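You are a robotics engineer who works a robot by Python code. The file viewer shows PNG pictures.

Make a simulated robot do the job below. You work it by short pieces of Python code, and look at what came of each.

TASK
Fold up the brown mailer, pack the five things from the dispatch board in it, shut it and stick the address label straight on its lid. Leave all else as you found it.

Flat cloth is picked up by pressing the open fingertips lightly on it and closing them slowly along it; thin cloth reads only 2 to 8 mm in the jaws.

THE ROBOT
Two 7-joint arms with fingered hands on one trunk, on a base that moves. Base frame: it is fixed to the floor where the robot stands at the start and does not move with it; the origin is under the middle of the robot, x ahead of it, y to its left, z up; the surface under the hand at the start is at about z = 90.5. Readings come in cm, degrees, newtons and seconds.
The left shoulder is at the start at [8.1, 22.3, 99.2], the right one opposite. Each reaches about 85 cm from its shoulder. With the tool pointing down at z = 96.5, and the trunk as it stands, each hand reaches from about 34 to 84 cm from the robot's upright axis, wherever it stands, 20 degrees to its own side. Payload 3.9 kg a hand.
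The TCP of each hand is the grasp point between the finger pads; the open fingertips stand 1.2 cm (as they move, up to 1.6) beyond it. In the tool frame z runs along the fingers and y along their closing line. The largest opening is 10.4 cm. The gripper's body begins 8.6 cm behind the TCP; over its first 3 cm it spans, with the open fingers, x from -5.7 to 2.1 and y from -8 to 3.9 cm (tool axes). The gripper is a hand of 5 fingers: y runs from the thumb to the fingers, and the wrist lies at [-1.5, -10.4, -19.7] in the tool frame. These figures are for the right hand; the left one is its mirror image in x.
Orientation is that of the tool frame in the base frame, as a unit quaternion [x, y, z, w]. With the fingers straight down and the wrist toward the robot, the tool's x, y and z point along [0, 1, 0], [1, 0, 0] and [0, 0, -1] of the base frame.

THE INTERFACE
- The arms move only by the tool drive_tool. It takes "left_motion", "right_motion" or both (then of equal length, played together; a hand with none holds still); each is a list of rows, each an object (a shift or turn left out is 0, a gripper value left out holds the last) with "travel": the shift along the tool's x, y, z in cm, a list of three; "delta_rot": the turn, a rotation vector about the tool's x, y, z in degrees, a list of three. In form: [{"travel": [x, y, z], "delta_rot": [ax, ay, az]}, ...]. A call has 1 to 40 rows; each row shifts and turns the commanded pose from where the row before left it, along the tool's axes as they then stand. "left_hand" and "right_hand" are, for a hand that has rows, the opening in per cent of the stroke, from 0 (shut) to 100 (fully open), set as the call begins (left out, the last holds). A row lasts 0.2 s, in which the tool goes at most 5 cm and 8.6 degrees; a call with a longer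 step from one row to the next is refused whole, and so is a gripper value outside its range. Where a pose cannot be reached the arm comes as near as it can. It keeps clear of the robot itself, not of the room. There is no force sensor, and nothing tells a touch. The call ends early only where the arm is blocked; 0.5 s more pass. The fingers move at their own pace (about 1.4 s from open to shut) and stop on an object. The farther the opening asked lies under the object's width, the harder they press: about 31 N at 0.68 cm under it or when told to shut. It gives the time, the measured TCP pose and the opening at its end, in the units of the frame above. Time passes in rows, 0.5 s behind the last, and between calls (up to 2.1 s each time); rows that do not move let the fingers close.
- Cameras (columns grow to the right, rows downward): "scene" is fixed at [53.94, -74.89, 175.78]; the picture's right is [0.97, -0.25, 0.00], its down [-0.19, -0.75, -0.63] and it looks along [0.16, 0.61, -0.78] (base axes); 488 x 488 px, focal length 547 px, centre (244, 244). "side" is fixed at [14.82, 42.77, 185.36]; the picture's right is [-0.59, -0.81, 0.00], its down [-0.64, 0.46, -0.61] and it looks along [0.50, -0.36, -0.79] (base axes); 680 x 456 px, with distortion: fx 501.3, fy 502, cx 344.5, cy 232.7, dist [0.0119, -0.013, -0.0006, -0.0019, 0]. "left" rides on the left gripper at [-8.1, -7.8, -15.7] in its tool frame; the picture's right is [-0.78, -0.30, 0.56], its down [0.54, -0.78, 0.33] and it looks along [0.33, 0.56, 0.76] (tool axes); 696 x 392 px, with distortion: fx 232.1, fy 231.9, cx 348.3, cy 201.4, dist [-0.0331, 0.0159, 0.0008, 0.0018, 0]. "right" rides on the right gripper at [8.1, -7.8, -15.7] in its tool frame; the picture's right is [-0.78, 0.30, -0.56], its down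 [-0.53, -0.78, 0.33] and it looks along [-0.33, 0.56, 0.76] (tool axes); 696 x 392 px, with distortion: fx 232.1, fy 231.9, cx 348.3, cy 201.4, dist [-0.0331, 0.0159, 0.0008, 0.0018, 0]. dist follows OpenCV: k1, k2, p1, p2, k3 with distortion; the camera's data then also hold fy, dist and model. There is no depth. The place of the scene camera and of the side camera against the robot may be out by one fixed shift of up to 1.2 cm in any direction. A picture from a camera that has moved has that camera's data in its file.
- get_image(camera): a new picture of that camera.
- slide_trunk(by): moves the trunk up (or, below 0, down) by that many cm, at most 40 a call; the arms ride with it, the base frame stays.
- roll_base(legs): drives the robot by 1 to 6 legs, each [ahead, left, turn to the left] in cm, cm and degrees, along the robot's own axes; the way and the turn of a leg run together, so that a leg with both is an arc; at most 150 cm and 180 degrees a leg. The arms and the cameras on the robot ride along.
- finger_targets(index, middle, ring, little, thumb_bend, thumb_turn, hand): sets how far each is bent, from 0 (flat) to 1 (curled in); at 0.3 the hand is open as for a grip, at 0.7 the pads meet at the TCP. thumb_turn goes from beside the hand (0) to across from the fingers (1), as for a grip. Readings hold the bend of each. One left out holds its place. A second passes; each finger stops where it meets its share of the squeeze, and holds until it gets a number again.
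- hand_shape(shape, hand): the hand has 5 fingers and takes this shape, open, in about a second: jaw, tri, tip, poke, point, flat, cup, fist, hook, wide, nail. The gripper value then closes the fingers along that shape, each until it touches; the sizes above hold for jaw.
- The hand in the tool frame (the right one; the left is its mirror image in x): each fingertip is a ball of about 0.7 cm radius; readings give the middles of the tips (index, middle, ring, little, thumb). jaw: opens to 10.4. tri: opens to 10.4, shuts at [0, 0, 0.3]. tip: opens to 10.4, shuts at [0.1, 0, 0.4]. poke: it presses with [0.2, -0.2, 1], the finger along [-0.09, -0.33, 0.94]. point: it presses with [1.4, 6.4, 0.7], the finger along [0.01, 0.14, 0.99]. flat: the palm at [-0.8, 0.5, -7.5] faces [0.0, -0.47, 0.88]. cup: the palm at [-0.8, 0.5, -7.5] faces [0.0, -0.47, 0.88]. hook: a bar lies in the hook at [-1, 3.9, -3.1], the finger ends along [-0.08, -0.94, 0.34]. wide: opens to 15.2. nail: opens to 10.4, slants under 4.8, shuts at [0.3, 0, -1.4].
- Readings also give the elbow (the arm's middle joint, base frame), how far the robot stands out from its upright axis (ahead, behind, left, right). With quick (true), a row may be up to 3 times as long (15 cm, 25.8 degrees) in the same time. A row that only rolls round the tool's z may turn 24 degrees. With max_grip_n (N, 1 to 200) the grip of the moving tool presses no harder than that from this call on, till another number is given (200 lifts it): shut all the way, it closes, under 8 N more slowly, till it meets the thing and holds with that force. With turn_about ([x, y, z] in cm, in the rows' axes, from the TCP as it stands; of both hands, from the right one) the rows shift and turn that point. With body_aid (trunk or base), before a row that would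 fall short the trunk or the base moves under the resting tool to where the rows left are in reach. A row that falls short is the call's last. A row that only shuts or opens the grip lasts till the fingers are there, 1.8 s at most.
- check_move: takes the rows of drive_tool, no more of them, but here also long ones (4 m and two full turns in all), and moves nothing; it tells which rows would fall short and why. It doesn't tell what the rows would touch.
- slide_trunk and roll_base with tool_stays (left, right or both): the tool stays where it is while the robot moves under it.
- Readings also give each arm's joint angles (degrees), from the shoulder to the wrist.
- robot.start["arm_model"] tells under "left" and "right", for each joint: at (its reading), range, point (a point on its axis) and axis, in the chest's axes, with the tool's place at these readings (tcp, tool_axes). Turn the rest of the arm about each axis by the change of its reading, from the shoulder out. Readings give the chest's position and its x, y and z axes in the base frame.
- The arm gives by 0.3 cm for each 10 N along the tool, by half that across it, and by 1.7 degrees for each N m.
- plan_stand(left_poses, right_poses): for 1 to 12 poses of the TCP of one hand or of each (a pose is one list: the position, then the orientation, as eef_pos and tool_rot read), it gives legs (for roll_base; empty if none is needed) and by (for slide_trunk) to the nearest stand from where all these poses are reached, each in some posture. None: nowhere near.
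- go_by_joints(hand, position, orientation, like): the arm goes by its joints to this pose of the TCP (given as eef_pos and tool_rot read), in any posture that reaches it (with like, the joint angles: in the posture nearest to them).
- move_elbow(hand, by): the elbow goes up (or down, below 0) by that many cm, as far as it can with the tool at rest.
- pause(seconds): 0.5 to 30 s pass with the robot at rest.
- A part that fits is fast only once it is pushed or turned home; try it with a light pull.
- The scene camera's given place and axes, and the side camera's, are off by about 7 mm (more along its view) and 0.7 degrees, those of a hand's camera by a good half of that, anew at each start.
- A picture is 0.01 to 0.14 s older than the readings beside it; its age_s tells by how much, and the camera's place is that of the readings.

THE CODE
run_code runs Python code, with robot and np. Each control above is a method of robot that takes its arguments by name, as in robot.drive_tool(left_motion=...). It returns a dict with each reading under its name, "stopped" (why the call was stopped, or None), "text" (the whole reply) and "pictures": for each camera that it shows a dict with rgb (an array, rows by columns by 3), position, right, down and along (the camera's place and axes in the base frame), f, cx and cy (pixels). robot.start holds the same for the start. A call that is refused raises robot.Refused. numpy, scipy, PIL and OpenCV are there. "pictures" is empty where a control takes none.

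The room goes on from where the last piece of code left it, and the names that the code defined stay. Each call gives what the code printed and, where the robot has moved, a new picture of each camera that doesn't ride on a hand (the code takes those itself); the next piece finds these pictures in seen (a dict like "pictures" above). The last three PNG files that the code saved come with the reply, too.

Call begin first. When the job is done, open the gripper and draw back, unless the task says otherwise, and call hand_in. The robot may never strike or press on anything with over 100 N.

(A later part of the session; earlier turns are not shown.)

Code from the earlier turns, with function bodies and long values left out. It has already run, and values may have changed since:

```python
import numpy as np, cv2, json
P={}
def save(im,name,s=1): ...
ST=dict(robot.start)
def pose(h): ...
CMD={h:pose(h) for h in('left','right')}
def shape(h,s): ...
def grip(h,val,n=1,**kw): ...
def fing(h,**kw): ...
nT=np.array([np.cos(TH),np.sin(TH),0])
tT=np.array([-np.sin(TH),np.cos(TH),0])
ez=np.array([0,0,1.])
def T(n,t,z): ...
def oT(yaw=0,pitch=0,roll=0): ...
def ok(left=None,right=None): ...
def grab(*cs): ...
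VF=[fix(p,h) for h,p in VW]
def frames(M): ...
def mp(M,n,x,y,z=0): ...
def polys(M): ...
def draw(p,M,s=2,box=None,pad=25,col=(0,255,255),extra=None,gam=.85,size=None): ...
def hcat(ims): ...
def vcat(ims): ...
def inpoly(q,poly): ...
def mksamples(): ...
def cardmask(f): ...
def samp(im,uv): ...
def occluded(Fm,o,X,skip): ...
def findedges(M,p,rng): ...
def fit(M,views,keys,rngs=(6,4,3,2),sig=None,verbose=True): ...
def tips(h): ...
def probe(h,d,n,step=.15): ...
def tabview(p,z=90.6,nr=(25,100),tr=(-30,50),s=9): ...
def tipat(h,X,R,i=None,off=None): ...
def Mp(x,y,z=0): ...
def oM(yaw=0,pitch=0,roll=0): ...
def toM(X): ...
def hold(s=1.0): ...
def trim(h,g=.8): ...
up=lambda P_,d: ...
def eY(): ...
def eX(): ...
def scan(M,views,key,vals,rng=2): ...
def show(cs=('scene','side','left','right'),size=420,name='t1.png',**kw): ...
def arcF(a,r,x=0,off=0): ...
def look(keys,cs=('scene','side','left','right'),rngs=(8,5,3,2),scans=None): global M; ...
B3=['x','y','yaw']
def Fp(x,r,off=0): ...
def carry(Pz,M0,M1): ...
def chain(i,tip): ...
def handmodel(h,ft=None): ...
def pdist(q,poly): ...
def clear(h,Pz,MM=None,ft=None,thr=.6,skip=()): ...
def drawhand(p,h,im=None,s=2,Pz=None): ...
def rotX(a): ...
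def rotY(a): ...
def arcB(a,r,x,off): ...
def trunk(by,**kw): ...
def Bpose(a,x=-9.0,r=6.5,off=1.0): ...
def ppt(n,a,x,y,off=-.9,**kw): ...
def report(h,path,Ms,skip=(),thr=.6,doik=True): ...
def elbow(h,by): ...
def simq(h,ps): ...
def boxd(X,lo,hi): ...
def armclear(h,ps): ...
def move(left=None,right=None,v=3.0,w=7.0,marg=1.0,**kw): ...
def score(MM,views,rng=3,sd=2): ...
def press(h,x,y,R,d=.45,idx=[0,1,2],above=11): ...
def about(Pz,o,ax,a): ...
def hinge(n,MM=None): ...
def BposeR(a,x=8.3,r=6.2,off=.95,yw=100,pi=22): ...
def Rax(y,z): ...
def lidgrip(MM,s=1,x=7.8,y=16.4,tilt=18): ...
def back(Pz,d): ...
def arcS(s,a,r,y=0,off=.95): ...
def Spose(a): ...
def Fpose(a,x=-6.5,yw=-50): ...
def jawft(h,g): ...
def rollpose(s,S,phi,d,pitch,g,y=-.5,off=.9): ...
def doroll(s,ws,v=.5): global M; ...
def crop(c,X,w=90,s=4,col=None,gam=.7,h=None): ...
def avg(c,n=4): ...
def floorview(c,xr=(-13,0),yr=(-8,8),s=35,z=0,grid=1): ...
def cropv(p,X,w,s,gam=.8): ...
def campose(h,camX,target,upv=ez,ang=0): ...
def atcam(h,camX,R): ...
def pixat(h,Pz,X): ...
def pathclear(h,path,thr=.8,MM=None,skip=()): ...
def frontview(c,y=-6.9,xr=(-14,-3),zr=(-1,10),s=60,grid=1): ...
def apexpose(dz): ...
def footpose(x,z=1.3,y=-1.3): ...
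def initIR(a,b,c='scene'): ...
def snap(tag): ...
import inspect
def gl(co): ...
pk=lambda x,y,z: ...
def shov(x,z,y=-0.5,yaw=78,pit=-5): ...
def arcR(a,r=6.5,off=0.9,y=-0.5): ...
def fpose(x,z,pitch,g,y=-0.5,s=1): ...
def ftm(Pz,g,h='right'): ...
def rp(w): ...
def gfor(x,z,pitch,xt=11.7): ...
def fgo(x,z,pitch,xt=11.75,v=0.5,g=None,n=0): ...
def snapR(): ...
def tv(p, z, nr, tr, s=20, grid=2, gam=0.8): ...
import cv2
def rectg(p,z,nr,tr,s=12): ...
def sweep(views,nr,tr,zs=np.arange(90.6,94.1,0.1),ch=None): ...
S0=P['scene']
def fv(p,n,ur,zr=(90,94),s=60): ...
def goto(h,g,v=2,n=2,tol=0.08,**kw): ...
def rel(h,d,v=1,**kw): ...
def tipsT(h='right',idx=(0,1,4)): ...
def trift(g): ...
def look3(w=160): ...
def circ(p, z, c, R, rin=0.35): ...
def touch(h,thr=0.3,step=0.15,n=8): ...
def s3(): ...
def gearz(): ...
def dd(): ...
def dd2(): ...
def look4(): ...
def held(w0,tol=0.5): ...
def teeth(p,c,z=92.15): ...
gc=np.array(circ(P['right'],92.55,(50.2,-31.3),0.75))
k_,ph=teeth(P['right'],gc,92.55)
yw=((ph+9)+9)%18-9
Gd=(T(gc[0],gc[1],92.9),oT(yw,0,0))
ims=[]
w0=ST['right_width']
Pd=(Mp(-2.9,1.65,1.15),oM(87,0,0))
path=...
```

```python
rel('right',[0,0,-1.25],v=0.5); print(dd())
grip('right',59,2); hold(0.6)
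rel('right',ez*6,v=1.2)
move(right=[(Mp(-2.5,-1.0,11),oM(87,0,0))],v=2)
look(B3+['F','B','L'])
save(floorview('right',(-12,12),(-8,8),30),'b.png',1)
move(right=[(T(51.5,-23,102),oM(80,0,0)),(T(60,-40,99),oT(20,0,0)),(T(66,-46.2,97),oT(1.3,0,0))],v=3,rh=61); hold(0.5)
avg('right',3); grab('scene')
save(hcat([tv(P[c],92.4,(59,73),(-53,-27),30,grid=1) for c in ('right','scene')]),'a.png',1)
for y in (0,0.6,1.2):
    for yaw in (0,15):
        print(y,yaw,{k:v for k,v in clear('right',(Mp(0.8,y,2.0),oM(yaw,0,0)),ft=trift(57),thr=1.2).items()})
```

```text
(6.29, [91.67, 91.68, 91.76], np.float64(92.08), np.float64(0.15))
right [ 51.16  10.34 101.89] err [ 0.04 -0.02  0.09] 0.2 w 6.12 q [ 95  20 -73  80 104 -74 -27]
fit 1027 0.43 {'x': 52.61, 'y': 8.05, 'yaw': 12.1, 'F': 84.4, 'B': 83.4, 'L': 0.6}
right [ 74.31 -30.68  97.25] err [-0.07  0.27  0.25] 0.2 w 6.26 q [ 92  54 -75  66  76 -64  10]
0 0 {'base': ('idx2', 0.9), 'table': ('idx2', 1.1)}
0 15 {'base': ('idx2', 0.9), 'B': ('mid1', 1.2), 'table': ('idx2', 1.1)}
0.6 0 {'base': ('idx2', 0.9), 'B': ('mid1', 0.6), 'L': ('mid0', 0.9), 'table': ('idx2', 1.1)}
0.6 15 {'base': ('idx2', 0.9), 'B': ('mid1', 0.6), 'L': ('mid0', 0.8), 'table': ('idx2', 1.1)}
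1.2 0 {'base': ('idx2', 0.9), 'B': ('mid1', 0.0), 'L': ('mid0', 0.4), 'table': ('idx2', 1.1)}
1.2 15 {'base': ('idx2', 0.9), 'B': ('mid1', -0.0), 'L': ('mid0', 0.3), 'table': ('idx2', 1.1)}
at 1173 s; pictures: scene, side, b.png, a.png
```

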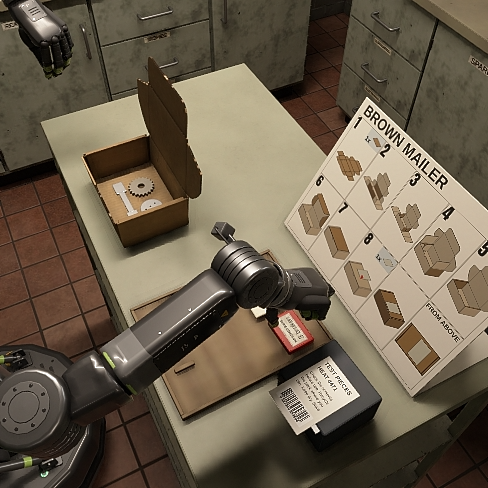

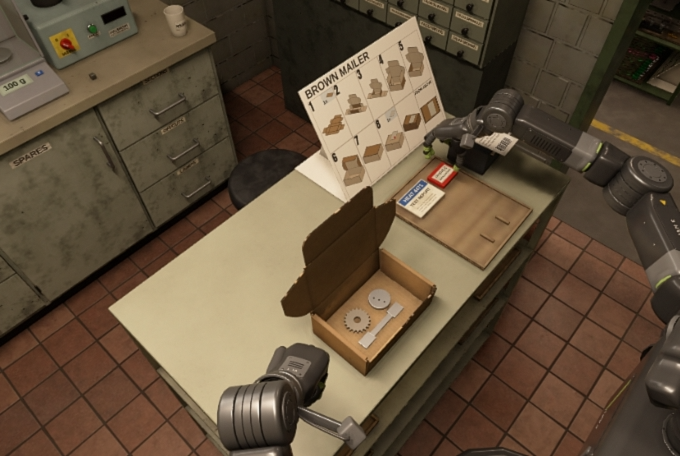

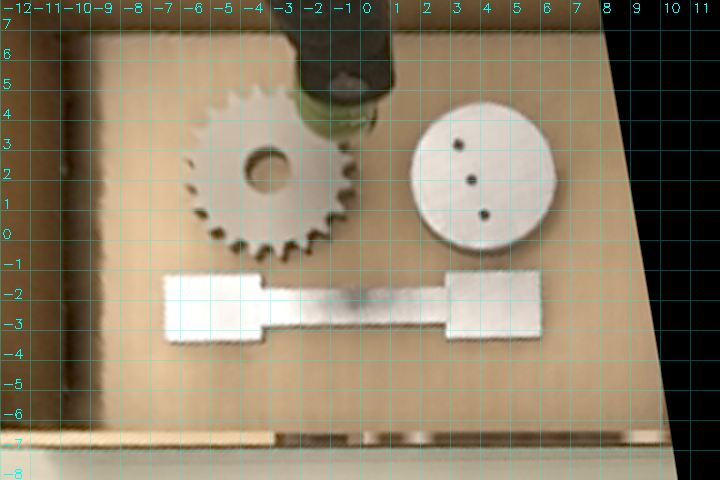

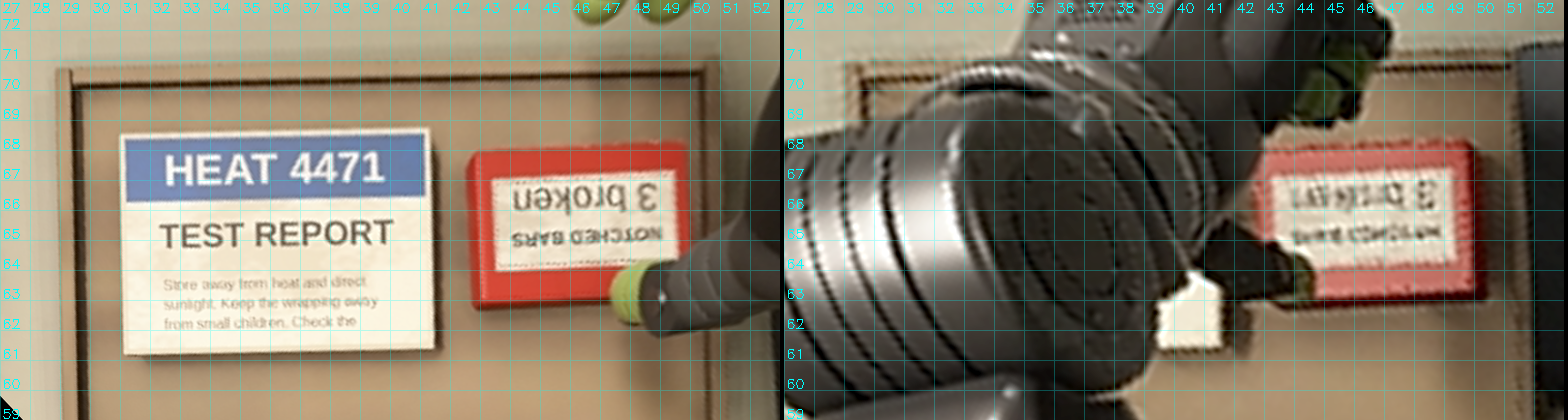

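```python
Gd=(T(65.55,-46.35,92.9),oT(2.7,0,0))
print(goto('right',up(Gd,1.2),v=1),tipsT())
rel('right',[0,0,-1.3],v=0.6)
touch('right',thr=0.2,step=0.1); print(tipsT(),dd())
rel('right',ez*0.12,v=0.5)
ims=[s3()]
grip('right',0,2,max_grip_n=12)
for i in range(4):
    print(ST['right_width'],dd()); hold(0.5)
ims.append(s3())
rel('right',[0,0,1.8],v=0.6)
print(ST['right_width'],dd()); ims.append(s3())
if ST['right_width']>4.3:
    p_=CMD['right'][0].copy(); R_=CMD['right'][1]
    move(right=[(p_-nT*4+tT*1,oT(10,0,0)),(p_-nT*8+tT*4,R_),(p_-nT*5+tT*2,oT(10,0,0)),(p_-nT*9+tT*4,R_)],v=2.2,w=7,quiet=True)
    print(ST['right_width'],dd()); ims.append(s3())
save(hcat(ims),'a.png',1)
```

```text
[-0.14  0.1  -0.14] [[69.28, -45.18, 93.53], [69.32, -46.96, 93.61], [61.49, -46.39, 93.68]]
touch 0.12 0.33 92.48
[[69.39, -45.17, 92.07], [69.42, -46.95, 92.15], [61.59, -46.37, 92.18]] (7.82, [92.07, 92.15, 92.18], np.float64(92.48), np.float64(0.33))
4.96 (6.42, [92.14, 92.14, 92.25], np.float64(92.55), np.float64(0.28))
4.65 (6.29, [92.11, 92.04, 92.2], np.float64(92.45), np.float64(0.18))
4.57 (6.25, [92.13, 92.05, 92.2], np.float64(92.46), np.float64(0.19))
4.57 (6.25, [92.13, 92.05, 92.2], np.float64(92.46), np.float64(0.19))
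4.56 (6.25, [93.86, 93.79, 93.95], np.float64(94.2), np.float64(0.13))
4.56 (6.25, [93.81, 93.73, 93.88], np.float64(94.14), np.float64(0.07))
at 1184 s; pictures: scene, side, a.png
```

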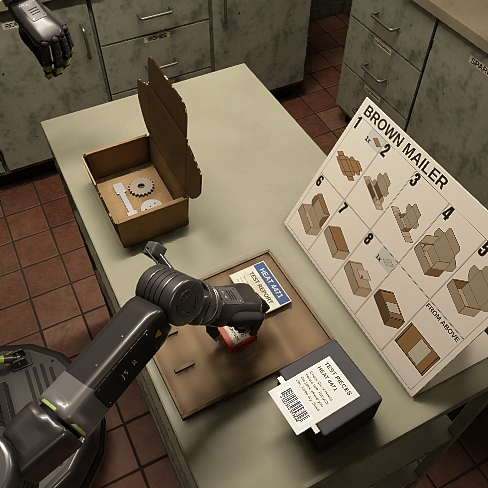

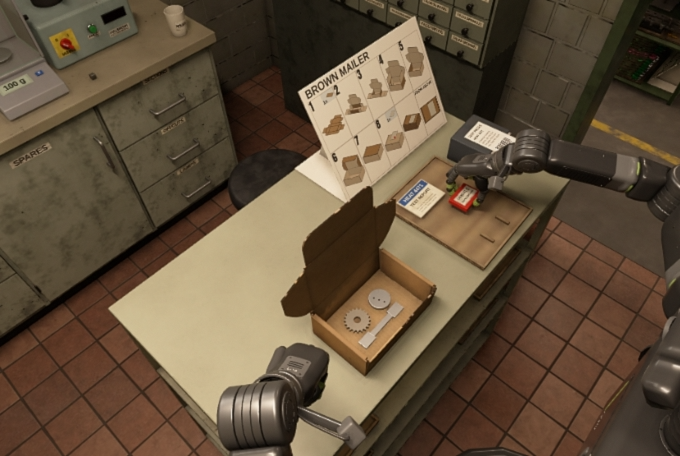

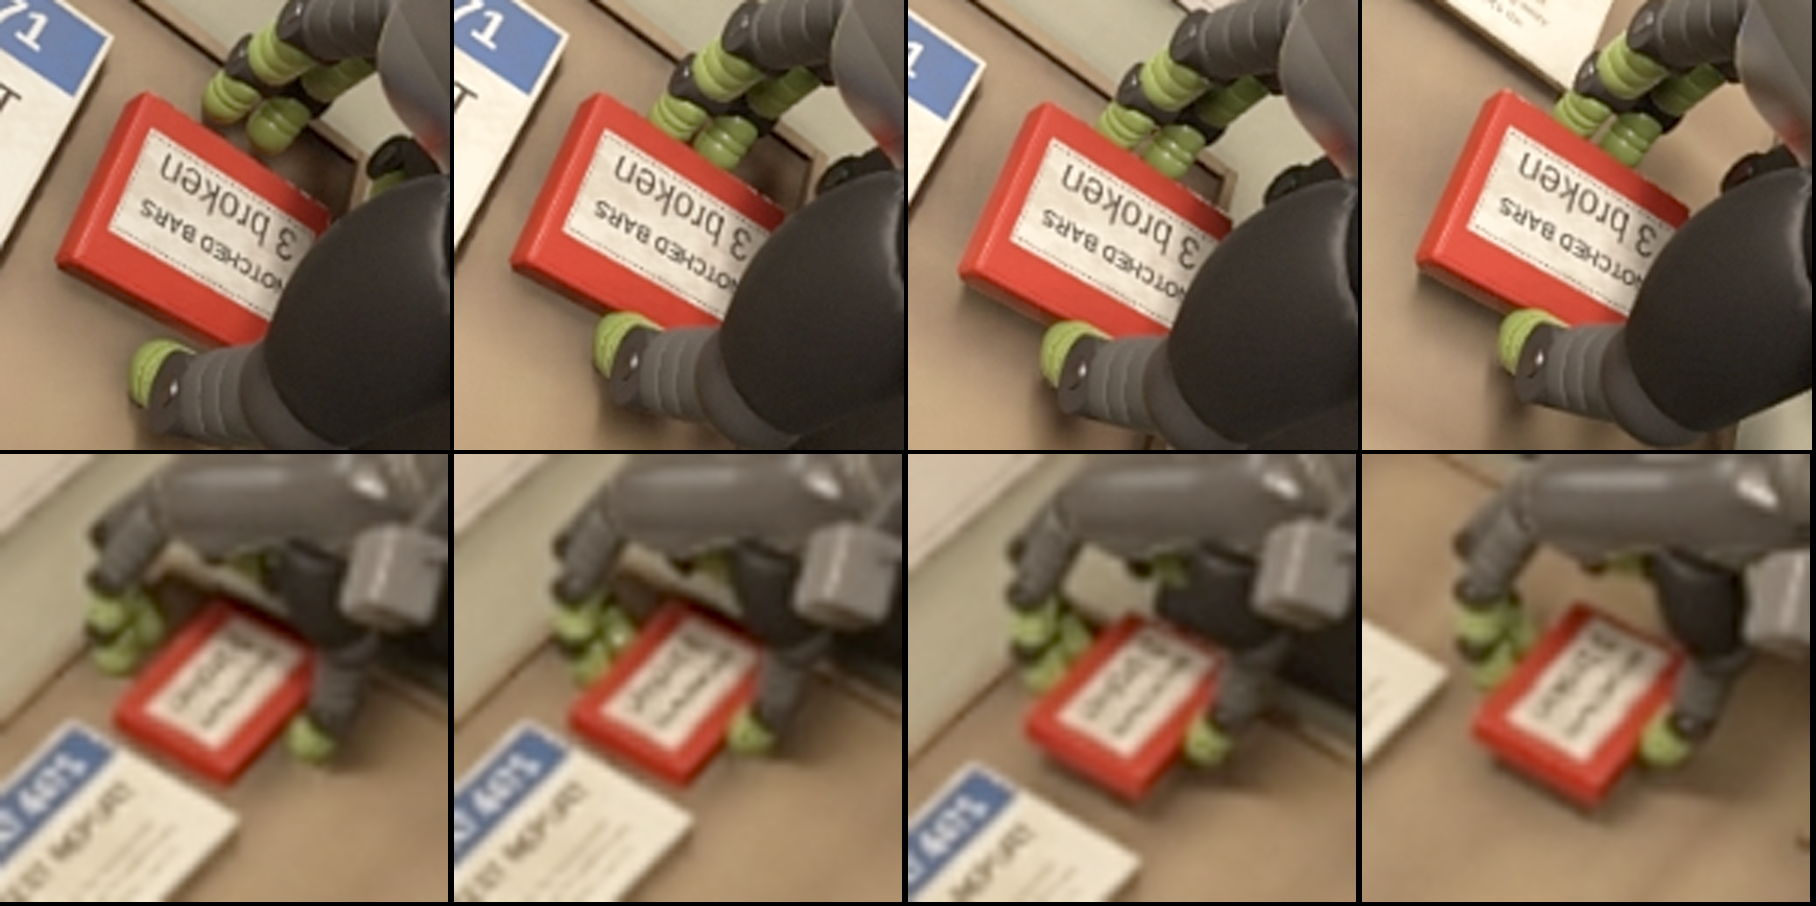

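```python
w0=ST['right_width']
Pd=(Mp(0.65,1.55,1.9),oM(90,0,0))
print({k:v for k,v in clear('right',Pd,ft=trift(57),thr=1.0).items()})
path=[(T(54,-35,95.3),oT(30,0,0)),(T(52,-27,95.5),oT(70,0,0)),(T(51.5,-23.5,96),oM(90,0,0)),(T(51.5,-23,100.8),oM(90,0,0)),(Mp(0.65,-1.0,10),oM(90,0,0)),up(Pd,6.5),Pd]
print(ok(right=path))
move(right=path[:3],v=1.5,w=4.5); held(w0)
move(right=path[3:5],v=1.5); held(w0)
print(goto('right',up(Pd,6.5),v=1.2)); held(w0)
print(goto('right',up(Pd,0.6),v=1.2)); held(w0)
rel('right',[0,0,-0.45],v=0.4)
touch('right',thr=0.12,step=0.1,n=4); print(dd())
grip('right',57,2); hold(0.6)
rel('right',ez*6,v=1.2)
move(right=[(Mp(0.65,-1.0,11),oM(87,0,0))],v=2)
look(B3+['F','B','L'])
save(hcat([floorview('right',(-12,12),(-8,8),30,z=1),floorview('side',(-12,12),(-8,8),30,z=1)]),'b.png',1)
```

```text
{'base': ('idx2', 0.8), 'L': ('palm', 1.0), 'table': ('idx2', 1.0)}
True
right [ 55.25 -11.49  96.14] err [-0.09  0.4   0.14] 0.1 w 4.53 q [ 87  49 -71  87 114 -80 -53]
width 4.53 held
right [ 51.8    7.3  100.76] err [ 0.03  0.09 -0.04] 0.2 w 4.53 q [ 94  25 -74  82 107 -74 -33]
width 4.53 held
[-0.02 -0.   -0.02]
width 4.53 held
[-0.12 -0.04  0.25]
width 4.58 held
touch 0.03 0.19 92.86
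(6.18, [92.49, 92.43, 92.6], np.float64(92.86), np.float64(0.19))
right [ 51.72   7.43 101.81] err [-0.05  0.22  0.01] 0.4 w 5.92 q [ 96  25 -75  83 106 -73 -29]
fit 1076 0.49 {'x': 52.53, 'y': 8.16, 'yaw': 12.0, 'F': 84.5, 'B': 82.5, 'L': 1.6}
at 1205 s; pictures: scene, side, b.png
```

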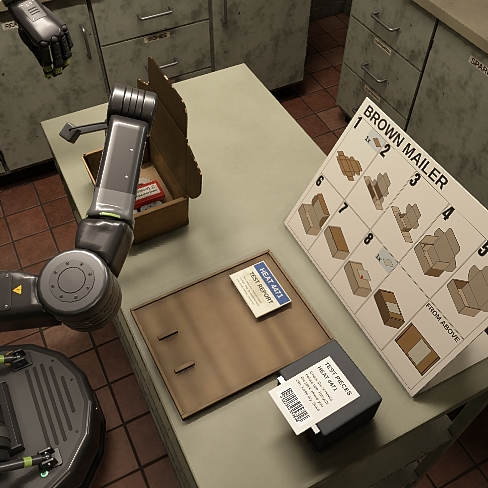

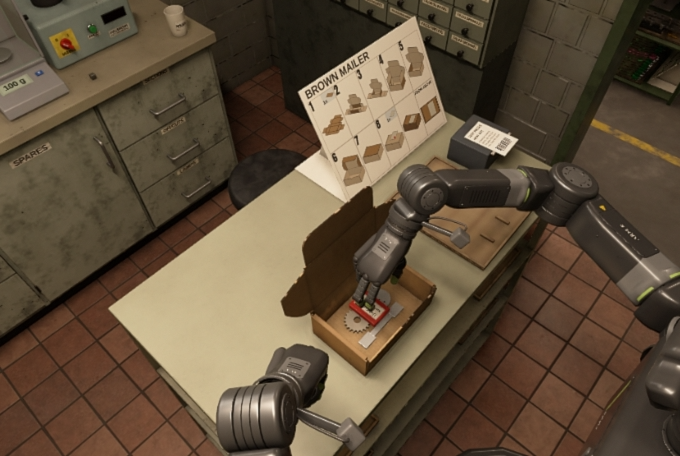

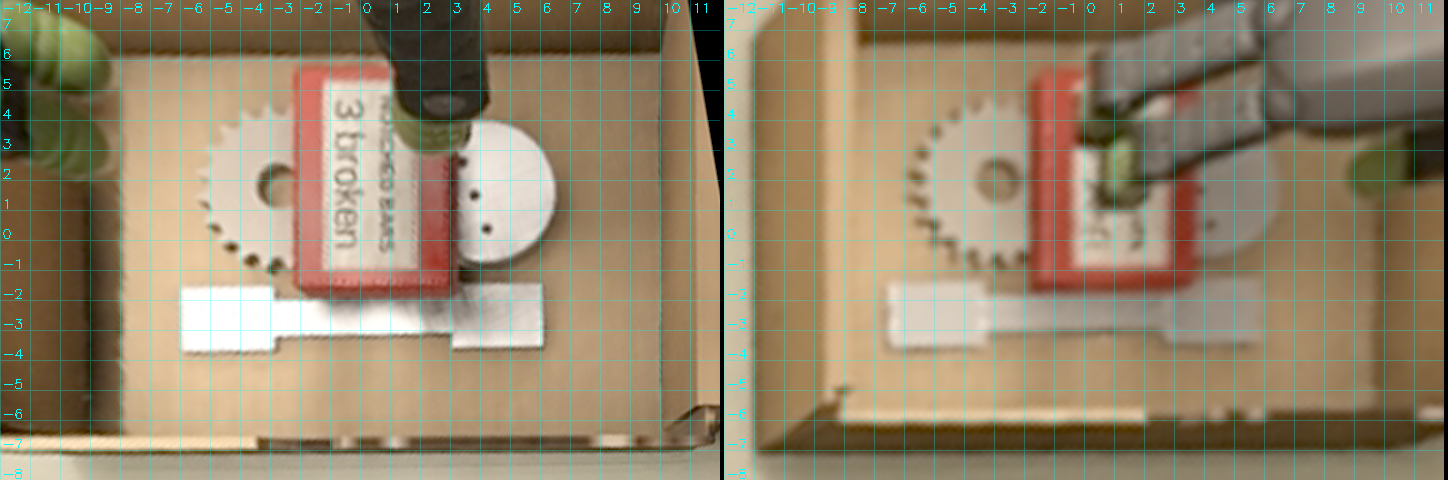

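```python
Gd=(T(64.7,-36.2,92.9),oT(1.3,0,0))
move(right=[(T(51.5,-23,102),oM(80,0,0)),(T(60,-34,99),oT(20,0,0)),up(Gd,3)],v=3,rh=77); hold(0.5)
print(goto('right',up(Gd,1.0),v=1),tipsT())
avg('right',2)
save(tv(P['right'],92.3,(57,73),(-45,-27),36,grid=1),'b.png',1)
rel('right',[0,0,-1.1],v=0.6)
touch('right',thr=0.2,step=0.1); print(tipsT(),dd())
look3(200)
```

```text
right [ 71.11 -21.11  96.15] err [0.15 0.35 0.25] 0.3 w 7.99 q [ 94  52 -82  81  70 -64  31]
[-0.04 -0.15 -0.04] [[69.31, -35.37, 93.48], [69.32, -37.01, 93.48], [59.83, -36.46, 93.5]]
touch 0.22 0.45 92.46
[[69.49, -35.29, 92.11], [69.43, -37.04, 92.06], [60.0, -36.39, 92.07]] (9.46, [92.11, 92.06, 92.07], np.float64(92.46), np.float64(0.45))
at 1216 s; pictures: scene, side, b.png, a.png
```

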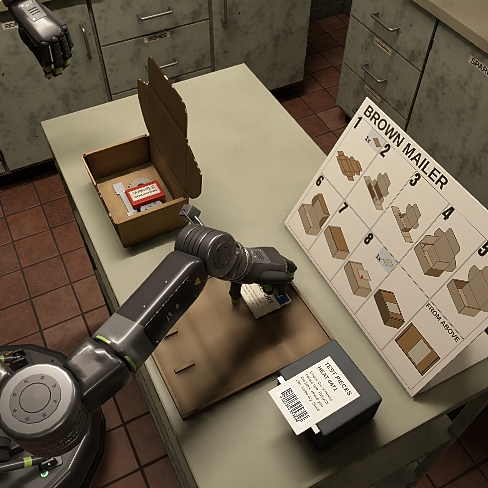

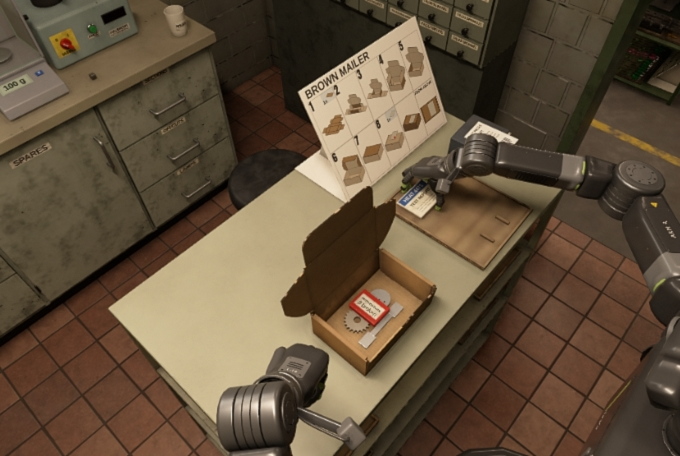

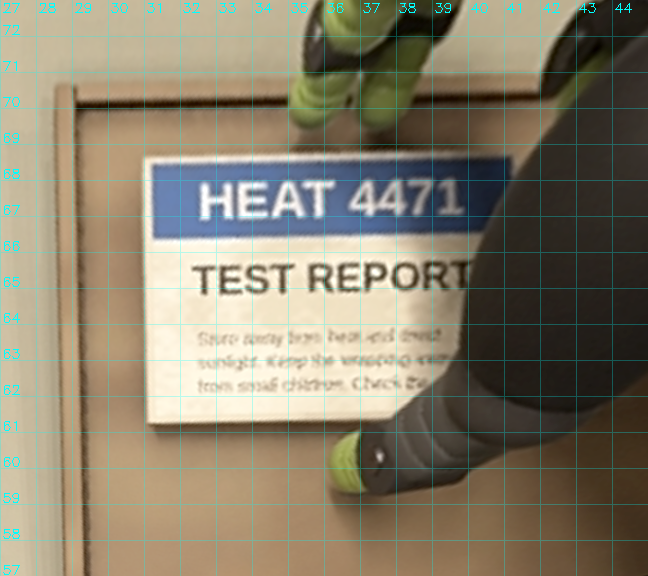

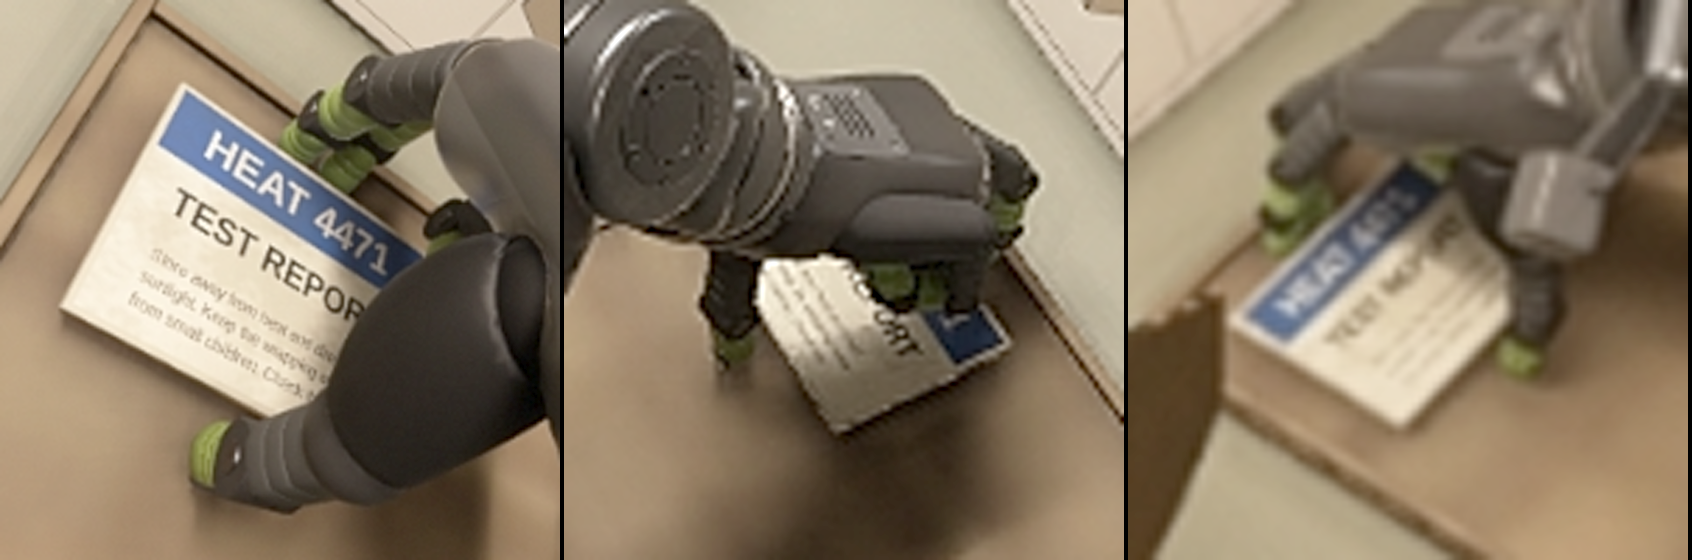

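```python
def s3():
    grab('right','side'); X_=pose('right')[0]+ez*0.5
    return vcat([crop('right',X_,w=200,s=2.2),crop('side',X_,w=74,s=6)])
rel('right',ez*0.15+nT*0.1,v=0.5)
ims=[]
grip('right',0,2,max_grip_n=8)
for i in range(4):
    print(ST['right_width'],dd()); hold(0.5)
ims.append(s3())
rel('right',[0,0,1.8],v=0.6)
print(ST['right_width'],dd()); ims.append(s3())
if ST['right_width']>6.3:
    p_=CMD['right'][0].copy(); R_=CMD['right'][1]
    move(right=[(p_-nT*4-tT*1,oT(10,0,0)),(p_-nT*8-tT*3,R_),(p_-nT*5-tT*2,oT(10,0,0)),(p_-nT*9-tT*2,R_)],v=2.2,w=7,quiet=True)
    print(ST['right_width'],dd()); ims.append(s3())
save(hcat(ims),'a.png',1)
```

```text
6.88 (8.51, [91.89, 91.93, 91.99], np.float64(92.25), np.float64(0.09))
6.79 (8.51, [91.87, 91.92, 92.0], np.float64(92.25), np.float64(0.09))
6.8 (8.51, [91.87, 91.92, 92.0], np.float64(92.25), np.float64(0.09))
6.8 (8.51, [91.87, 91.92, 92.0], np.float64(92.25), np.float64(0.09))
6.82 (8.43, [93.68, 93.7, 93.83], np.float64(94.07), np.float64(0.11))
6.82 (8.43, [93.75, 93.77, 93.88], np.float64(94.13), np.float64(0.17))
at 1223 s; pictures: scene, side, a.png
```

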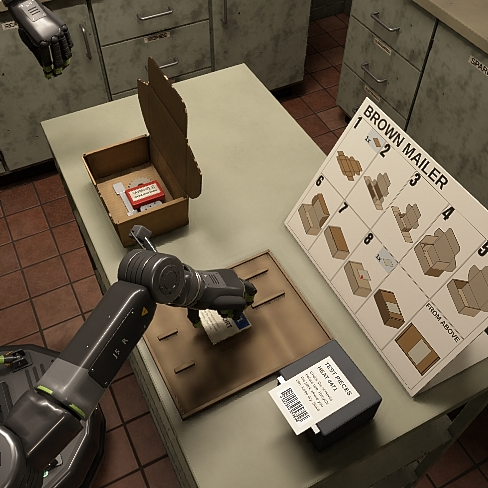

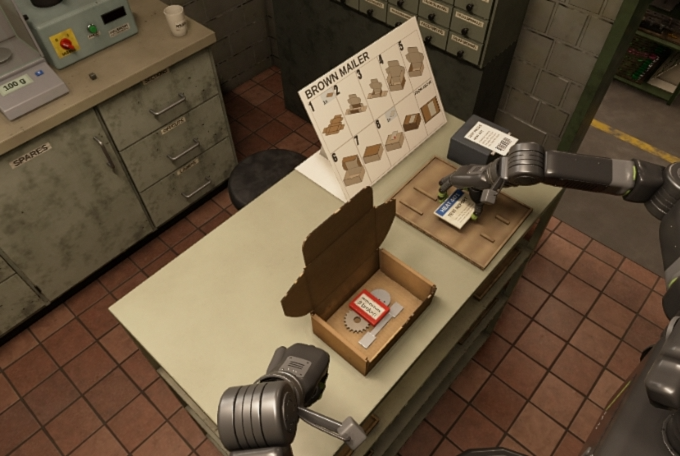

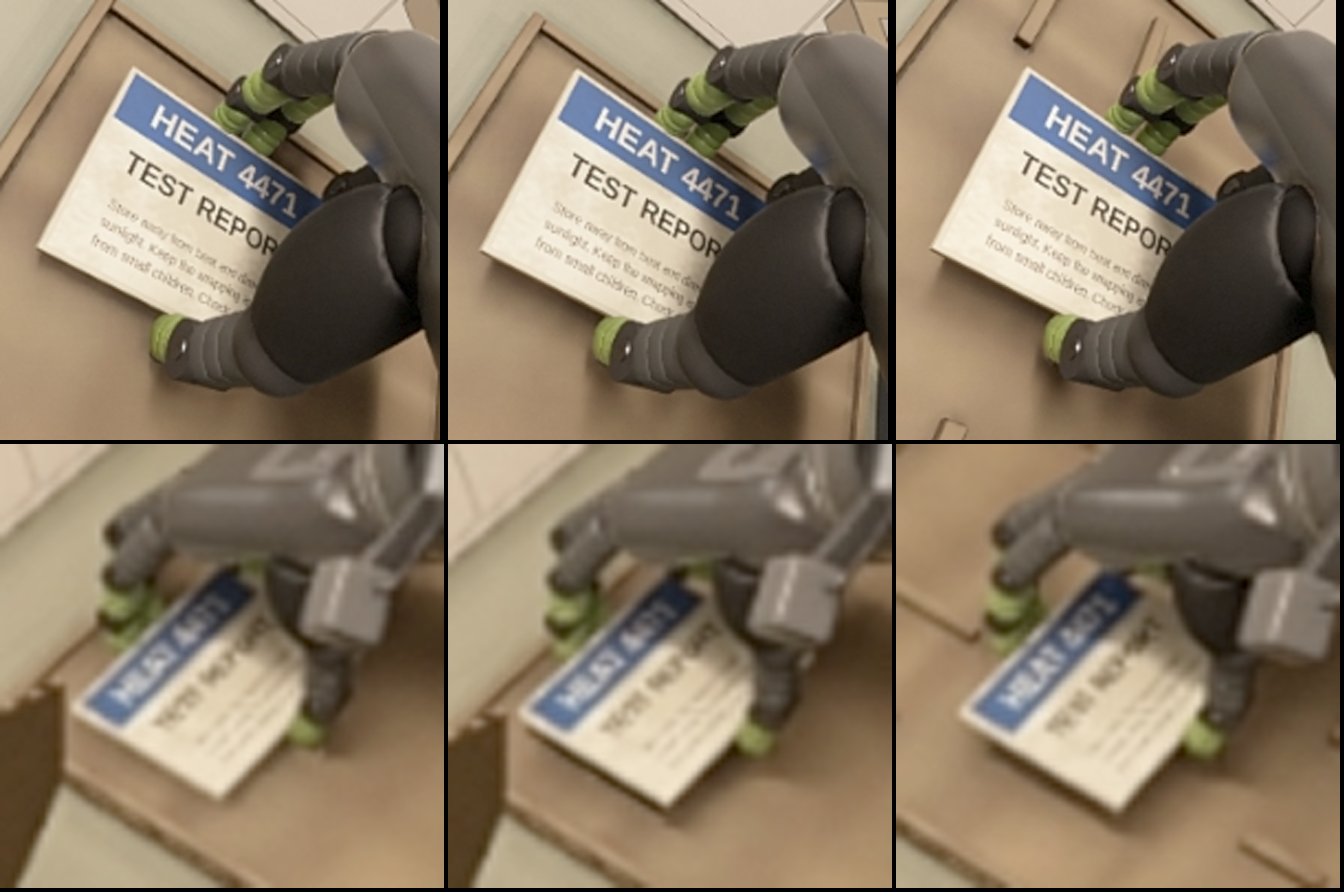

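```python
w0=ST['right_width']
Pd=(Mp(0.5,0.8,2.25),oM(90,0,0))
print({k:v for k,v in clear('right',Pd,ft=trift(76),thr=1.0).items()})
path=[(T(54,-34,95.5),oT(30,0,0)),(T(52,-27,96),oT(70,0,0)),(T(51.5,-24.5,96.5),oM(90,0,0)),(T(51.5,-24,101),oM(90,0,0)),(Mp(0.5,-1.0,10.2),oM(90,0,0)),up(Pd,7),Pd]
print(ok(right=path))
move(right=path[:3],v=1.5,w=4.5); held(w0)
move(right=path[3:5],v=1.5); held(w0)
print(goto('right',up(Pd,7),v=1.2)); held(w0)
print(goto('right',up(Pd,0.8),v=1.0)); held(w0)
look4()
```

```text
{}
True
right [ 55.65 -12.58  96.84] err [0.09 0.29 0.34] 0.2 w 6.94 q [ 91  51 -75  86 116 -79 -55]
width 6.94 held
right [ 51.62   7.52 101.3 ] err [-0.04  0.06  0.3 ] 0.3 w 6.89 q [ 97  25 -78  81 110 -72 -33]
width 6.89 held
[0.09 0.15 0.02]
width 6.89 held
[ 0.05  0.03 -0.02]
width 6.89 held
at 1238 s; pictures: scene, side, a.png
```

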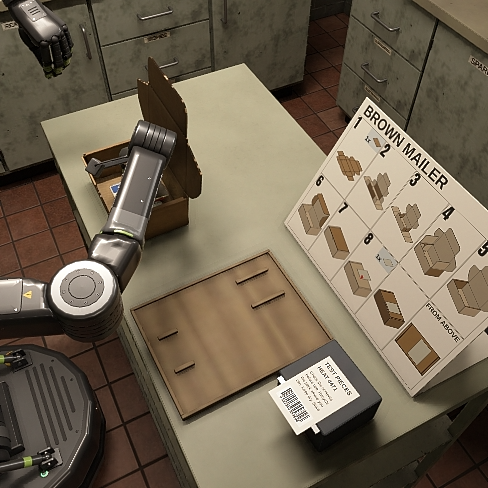

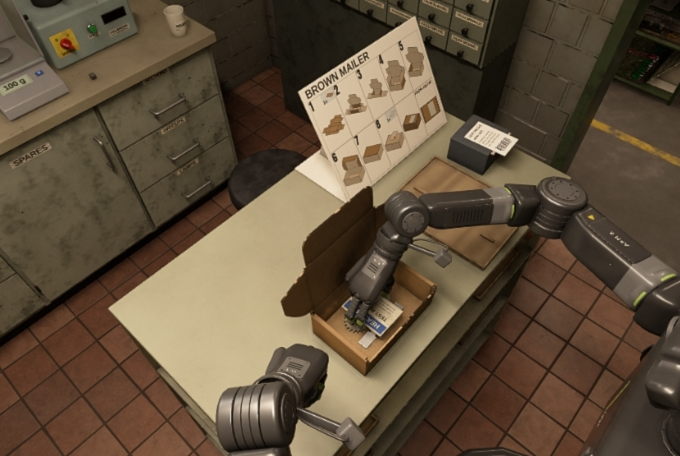

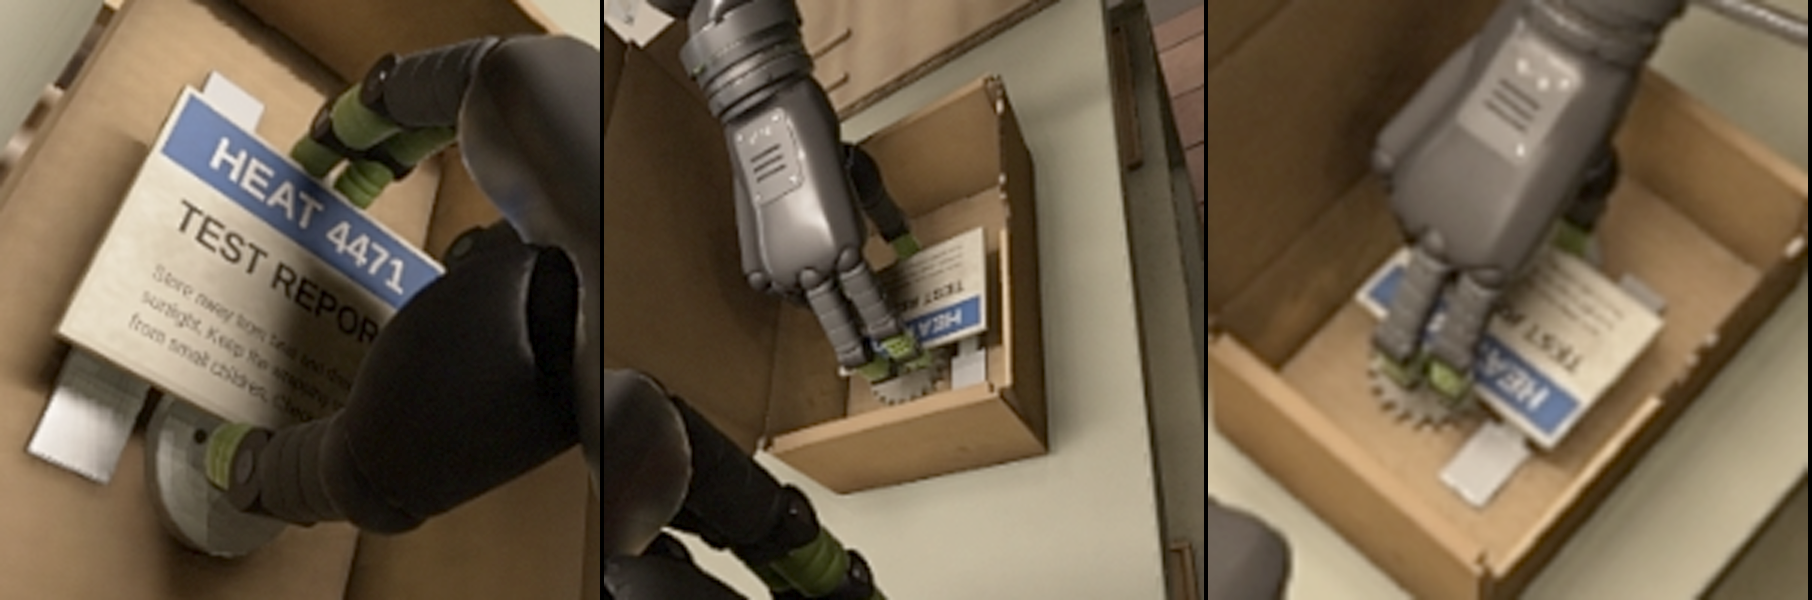

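```python
rel('right',[0,0,-0.8],v=0.4); print(dd())
grip('right',78,2); hold(0.6)
rel('right',ez*6,v=1.2)
move(right=[(Mp(0.5,-1.0,11),oM(87,0,0))],v=2)
look(B3+['F','B','L'])
save(hcat([floorview('right',(-12,12),(-8,8),30,z=2.2),floorview('side',(-12,12),(-8,8),30,z=2.2)]),'b.png',1)
move(right=[(T(51.5,-23,102),oM(70,0,0)),(T(43,-35,98),oT(10,0,0))],v=3,rh=0,max_grip_n=31); hold(0.8)
avg('right',2); avg('scene',3); avg('side',3)
save(hcat([tv(p,92.0,(40,75),(-53,-26),20) for p in (S0,P['scene'],VF[7] if False else P['side'])]),'a.png',1)
```

```text
(8.42, [92.86, 92.73, 92.96], np.float64(93.2), np.float64(0.52))
right [ 51.52   7.69 102.12] err [-0.14  0.23  0.32] 0.3 w 8.04 q [ 98  25 -77  82 108 -72 -29]
fit 1071 0.49 {'x': 52.53, 'y': 8.16, 'yaw': 11.9, 'F': 85.8, 'B': 83.3, 'L': 0.6}
right [ 49.59 -24.82  98.23] err [0.08 0.13 0.23] 0.2 w 0.0 q [ 97  83 -79 128  76 -70  38]
at 1248 s; pictures: scene, side, b.png, a.png
```

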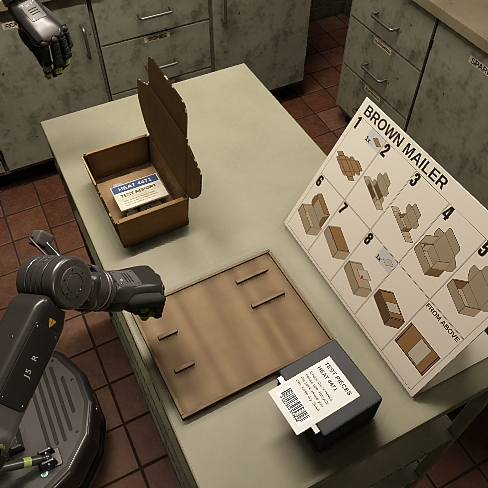

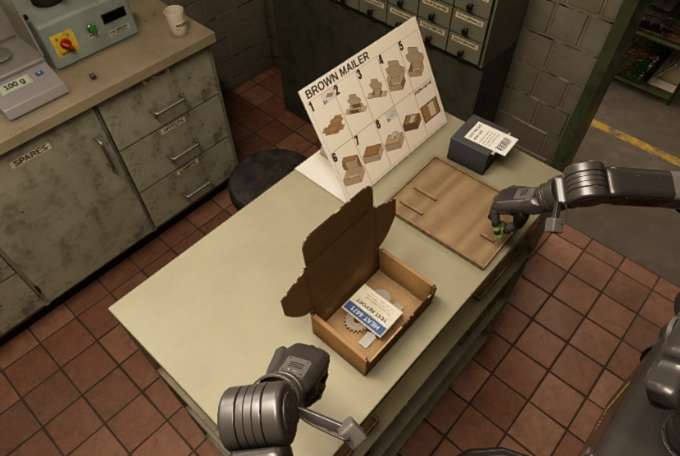

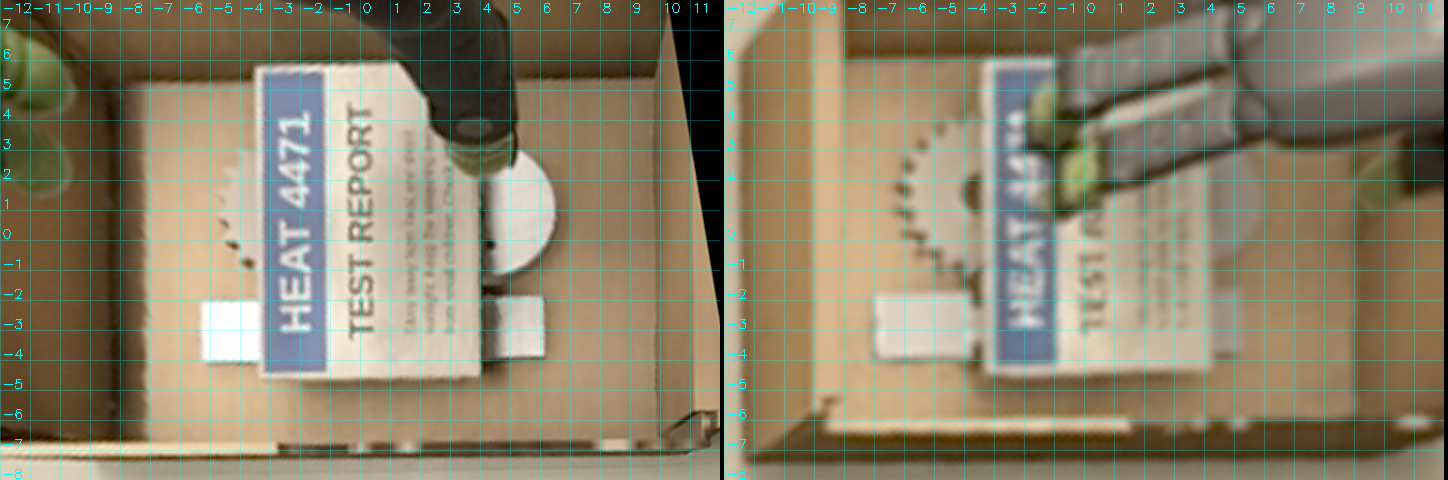

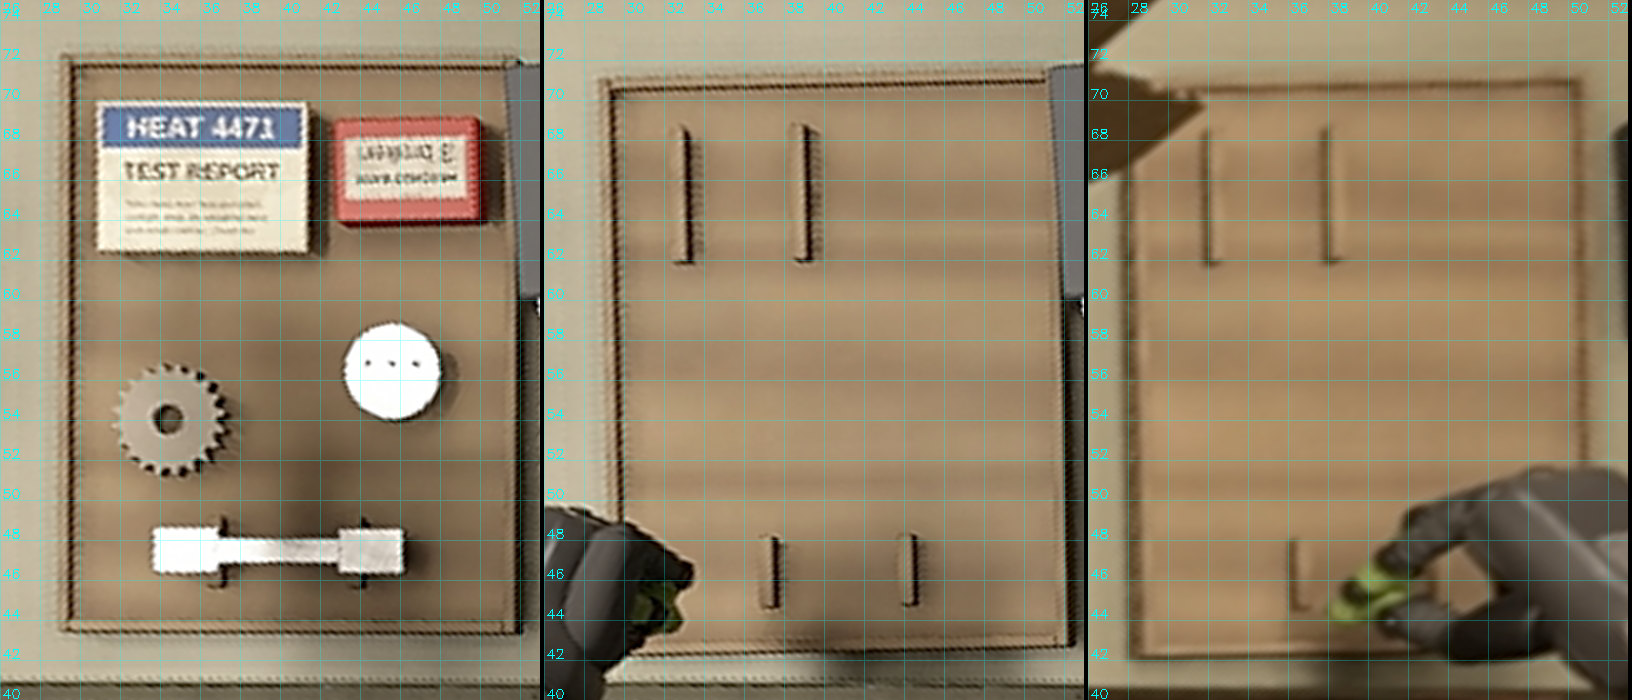

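```python
def trayedge():
    avg('scene',2)
    im=rectg(P['scene'],92.0,(68,74),(-50,-30),20).astype(float).mean(2)
    return [round(74-(np.argmin(cv2.GaussianBlur(im[:,a:a+40].mean(1)[:,None],(0,0),1)[20:100,0])+20)/20,2) for a in (10,340)]
im=rectg(S0,92.0,(70.6,74),(-50,-30),20).astype(float).mean(2)
print('orig',[round(74-(np.argmin(cv2.GaussianBlur(im[:,a:a+40].mean(1)[:,None],(0,0),1)[20:,0])+20)/20,2) for a in (10,340)])
print(trayedge())
Rr=oT(0,8,0)
move(right=(T(40.0,-37.3,96),Rr),v=2)
print(goto('right',(T(40.0,-37.3,92.2),Rr),v=1),tipsT(),ST['right_elbow'])
for i in range(6):
    rel('right',nT*0.35,v=0.35)
    e=trayedge(); print(e,tipsT())
    if np.mean(e)>71.55: break
rel('right',-nT*1.0,v=1); rel('right',ez*8,v=2)
print(trayedge())
```

```text
orig [np.float64(71.65), np.float64(71.6)]
[np.float64(70.5), np.float64(70.85)]
right [ 47.01 -27.74  96.16] err [-0.07  0.1   0.16] 0.4 w 0.0 q [ 92  95 -82 141  59 -63  54]
[0.04 0.21 0.15] [[40.11, -36.17, 92.1], [40.08, -37.98, 92.11], [40.21, -37.13, 92.41]] [17.01, -56.58, 112.13]
[np.float64(70.5), np.float64(70.85)] [[40.28, -36.15, 92.18], [40.26, -37.96, 92.19], [40.39, -37.11, 92.49]]
[np.float64(70.5), np.float64(70.85)] [[40.76, -36.15, 92.16], [40.73, -37.96, 92.17], [40.86, -37.11, 92.47]]
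[np.float64(70.5), np.float64(70.85)] [[41.05, -36.04, 92.09], [41.03, -37.85, 92.1], [41.16, -37.01, 92.4]]
[np.float64(70.5), np.float64(70.85)] [[41.55, -36.01, 92.04], [41.53, -37.82, 92.05], [41.66, -36.97, 92.35]]
[np.float64(70.65), np.float64(71.0)] [[41.75, -36.09, 92.12], [41.73, -37.9, 92.13], [41.88, -37.01, 92.42]]
[np.float64(71.0), np.float64(71.25)] [[42.07, -36.13, 92.0], [42.05, -37.94, 92.01], [42.21, -37.06, 92.24]]
[np.float64(71.05), np.float64(71.3)]
at 1257 s; pictures: scene, side
```

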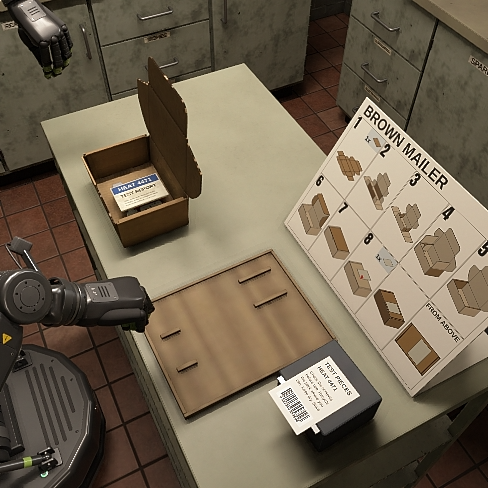

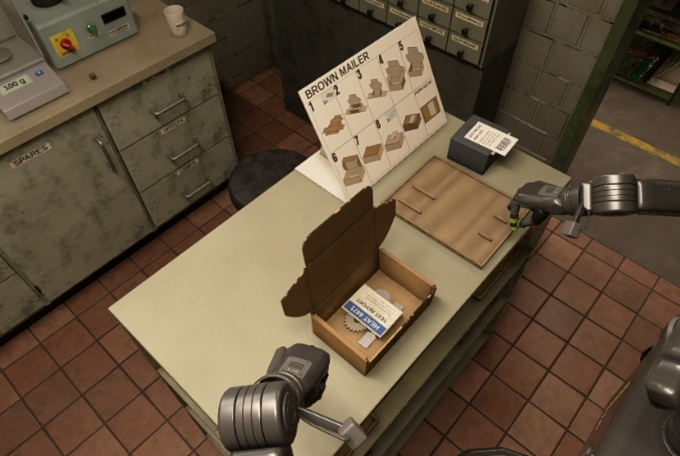

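```python
print(goto('right',(T(41.0,-36.0,92.1),Rr),v=2),tipsT())
for i in range(7):
    rel('right',nT*0.3,v=0.3)
    e=trayedge(); print(e,tipsT())
    if np.mean(e)>71.5: break
rel('right',-nT*1.0,v=1); rel('right',ez*9,v=2)
print(trayedge())
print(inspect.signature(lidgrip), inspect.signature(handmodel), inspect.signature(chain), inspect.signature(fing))
print(ST['chest position'],ST['trunk travel left (down, up)'],ST['left_shape'],ST['left_width'])
```

```text
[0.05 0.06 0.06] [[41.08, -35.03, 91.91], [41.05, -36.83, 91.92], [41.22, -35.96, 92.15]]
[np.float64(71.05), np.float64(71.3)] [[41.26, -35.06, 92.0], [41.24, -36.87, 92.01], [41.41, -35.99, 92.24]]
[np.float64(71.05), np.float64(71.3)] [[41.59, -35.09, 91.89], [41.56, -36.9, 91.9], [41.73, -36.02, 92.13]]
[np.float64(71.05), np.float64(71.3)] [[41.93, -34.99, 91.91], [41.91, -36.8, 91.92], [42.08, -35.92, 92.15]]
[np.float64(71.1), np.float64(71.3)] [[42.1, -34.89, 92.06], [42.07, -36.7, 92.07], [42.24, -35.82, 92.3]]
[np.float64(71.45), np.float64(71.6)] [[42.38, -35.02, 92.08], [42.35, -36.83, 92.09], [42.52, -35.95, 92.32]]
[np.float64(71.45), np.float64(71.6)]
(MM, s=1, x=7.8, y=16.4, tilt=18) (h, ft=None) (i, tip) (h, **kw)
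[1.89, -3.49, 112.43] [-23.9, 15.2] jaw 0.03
at 1264 s; pictures: scene, side
```

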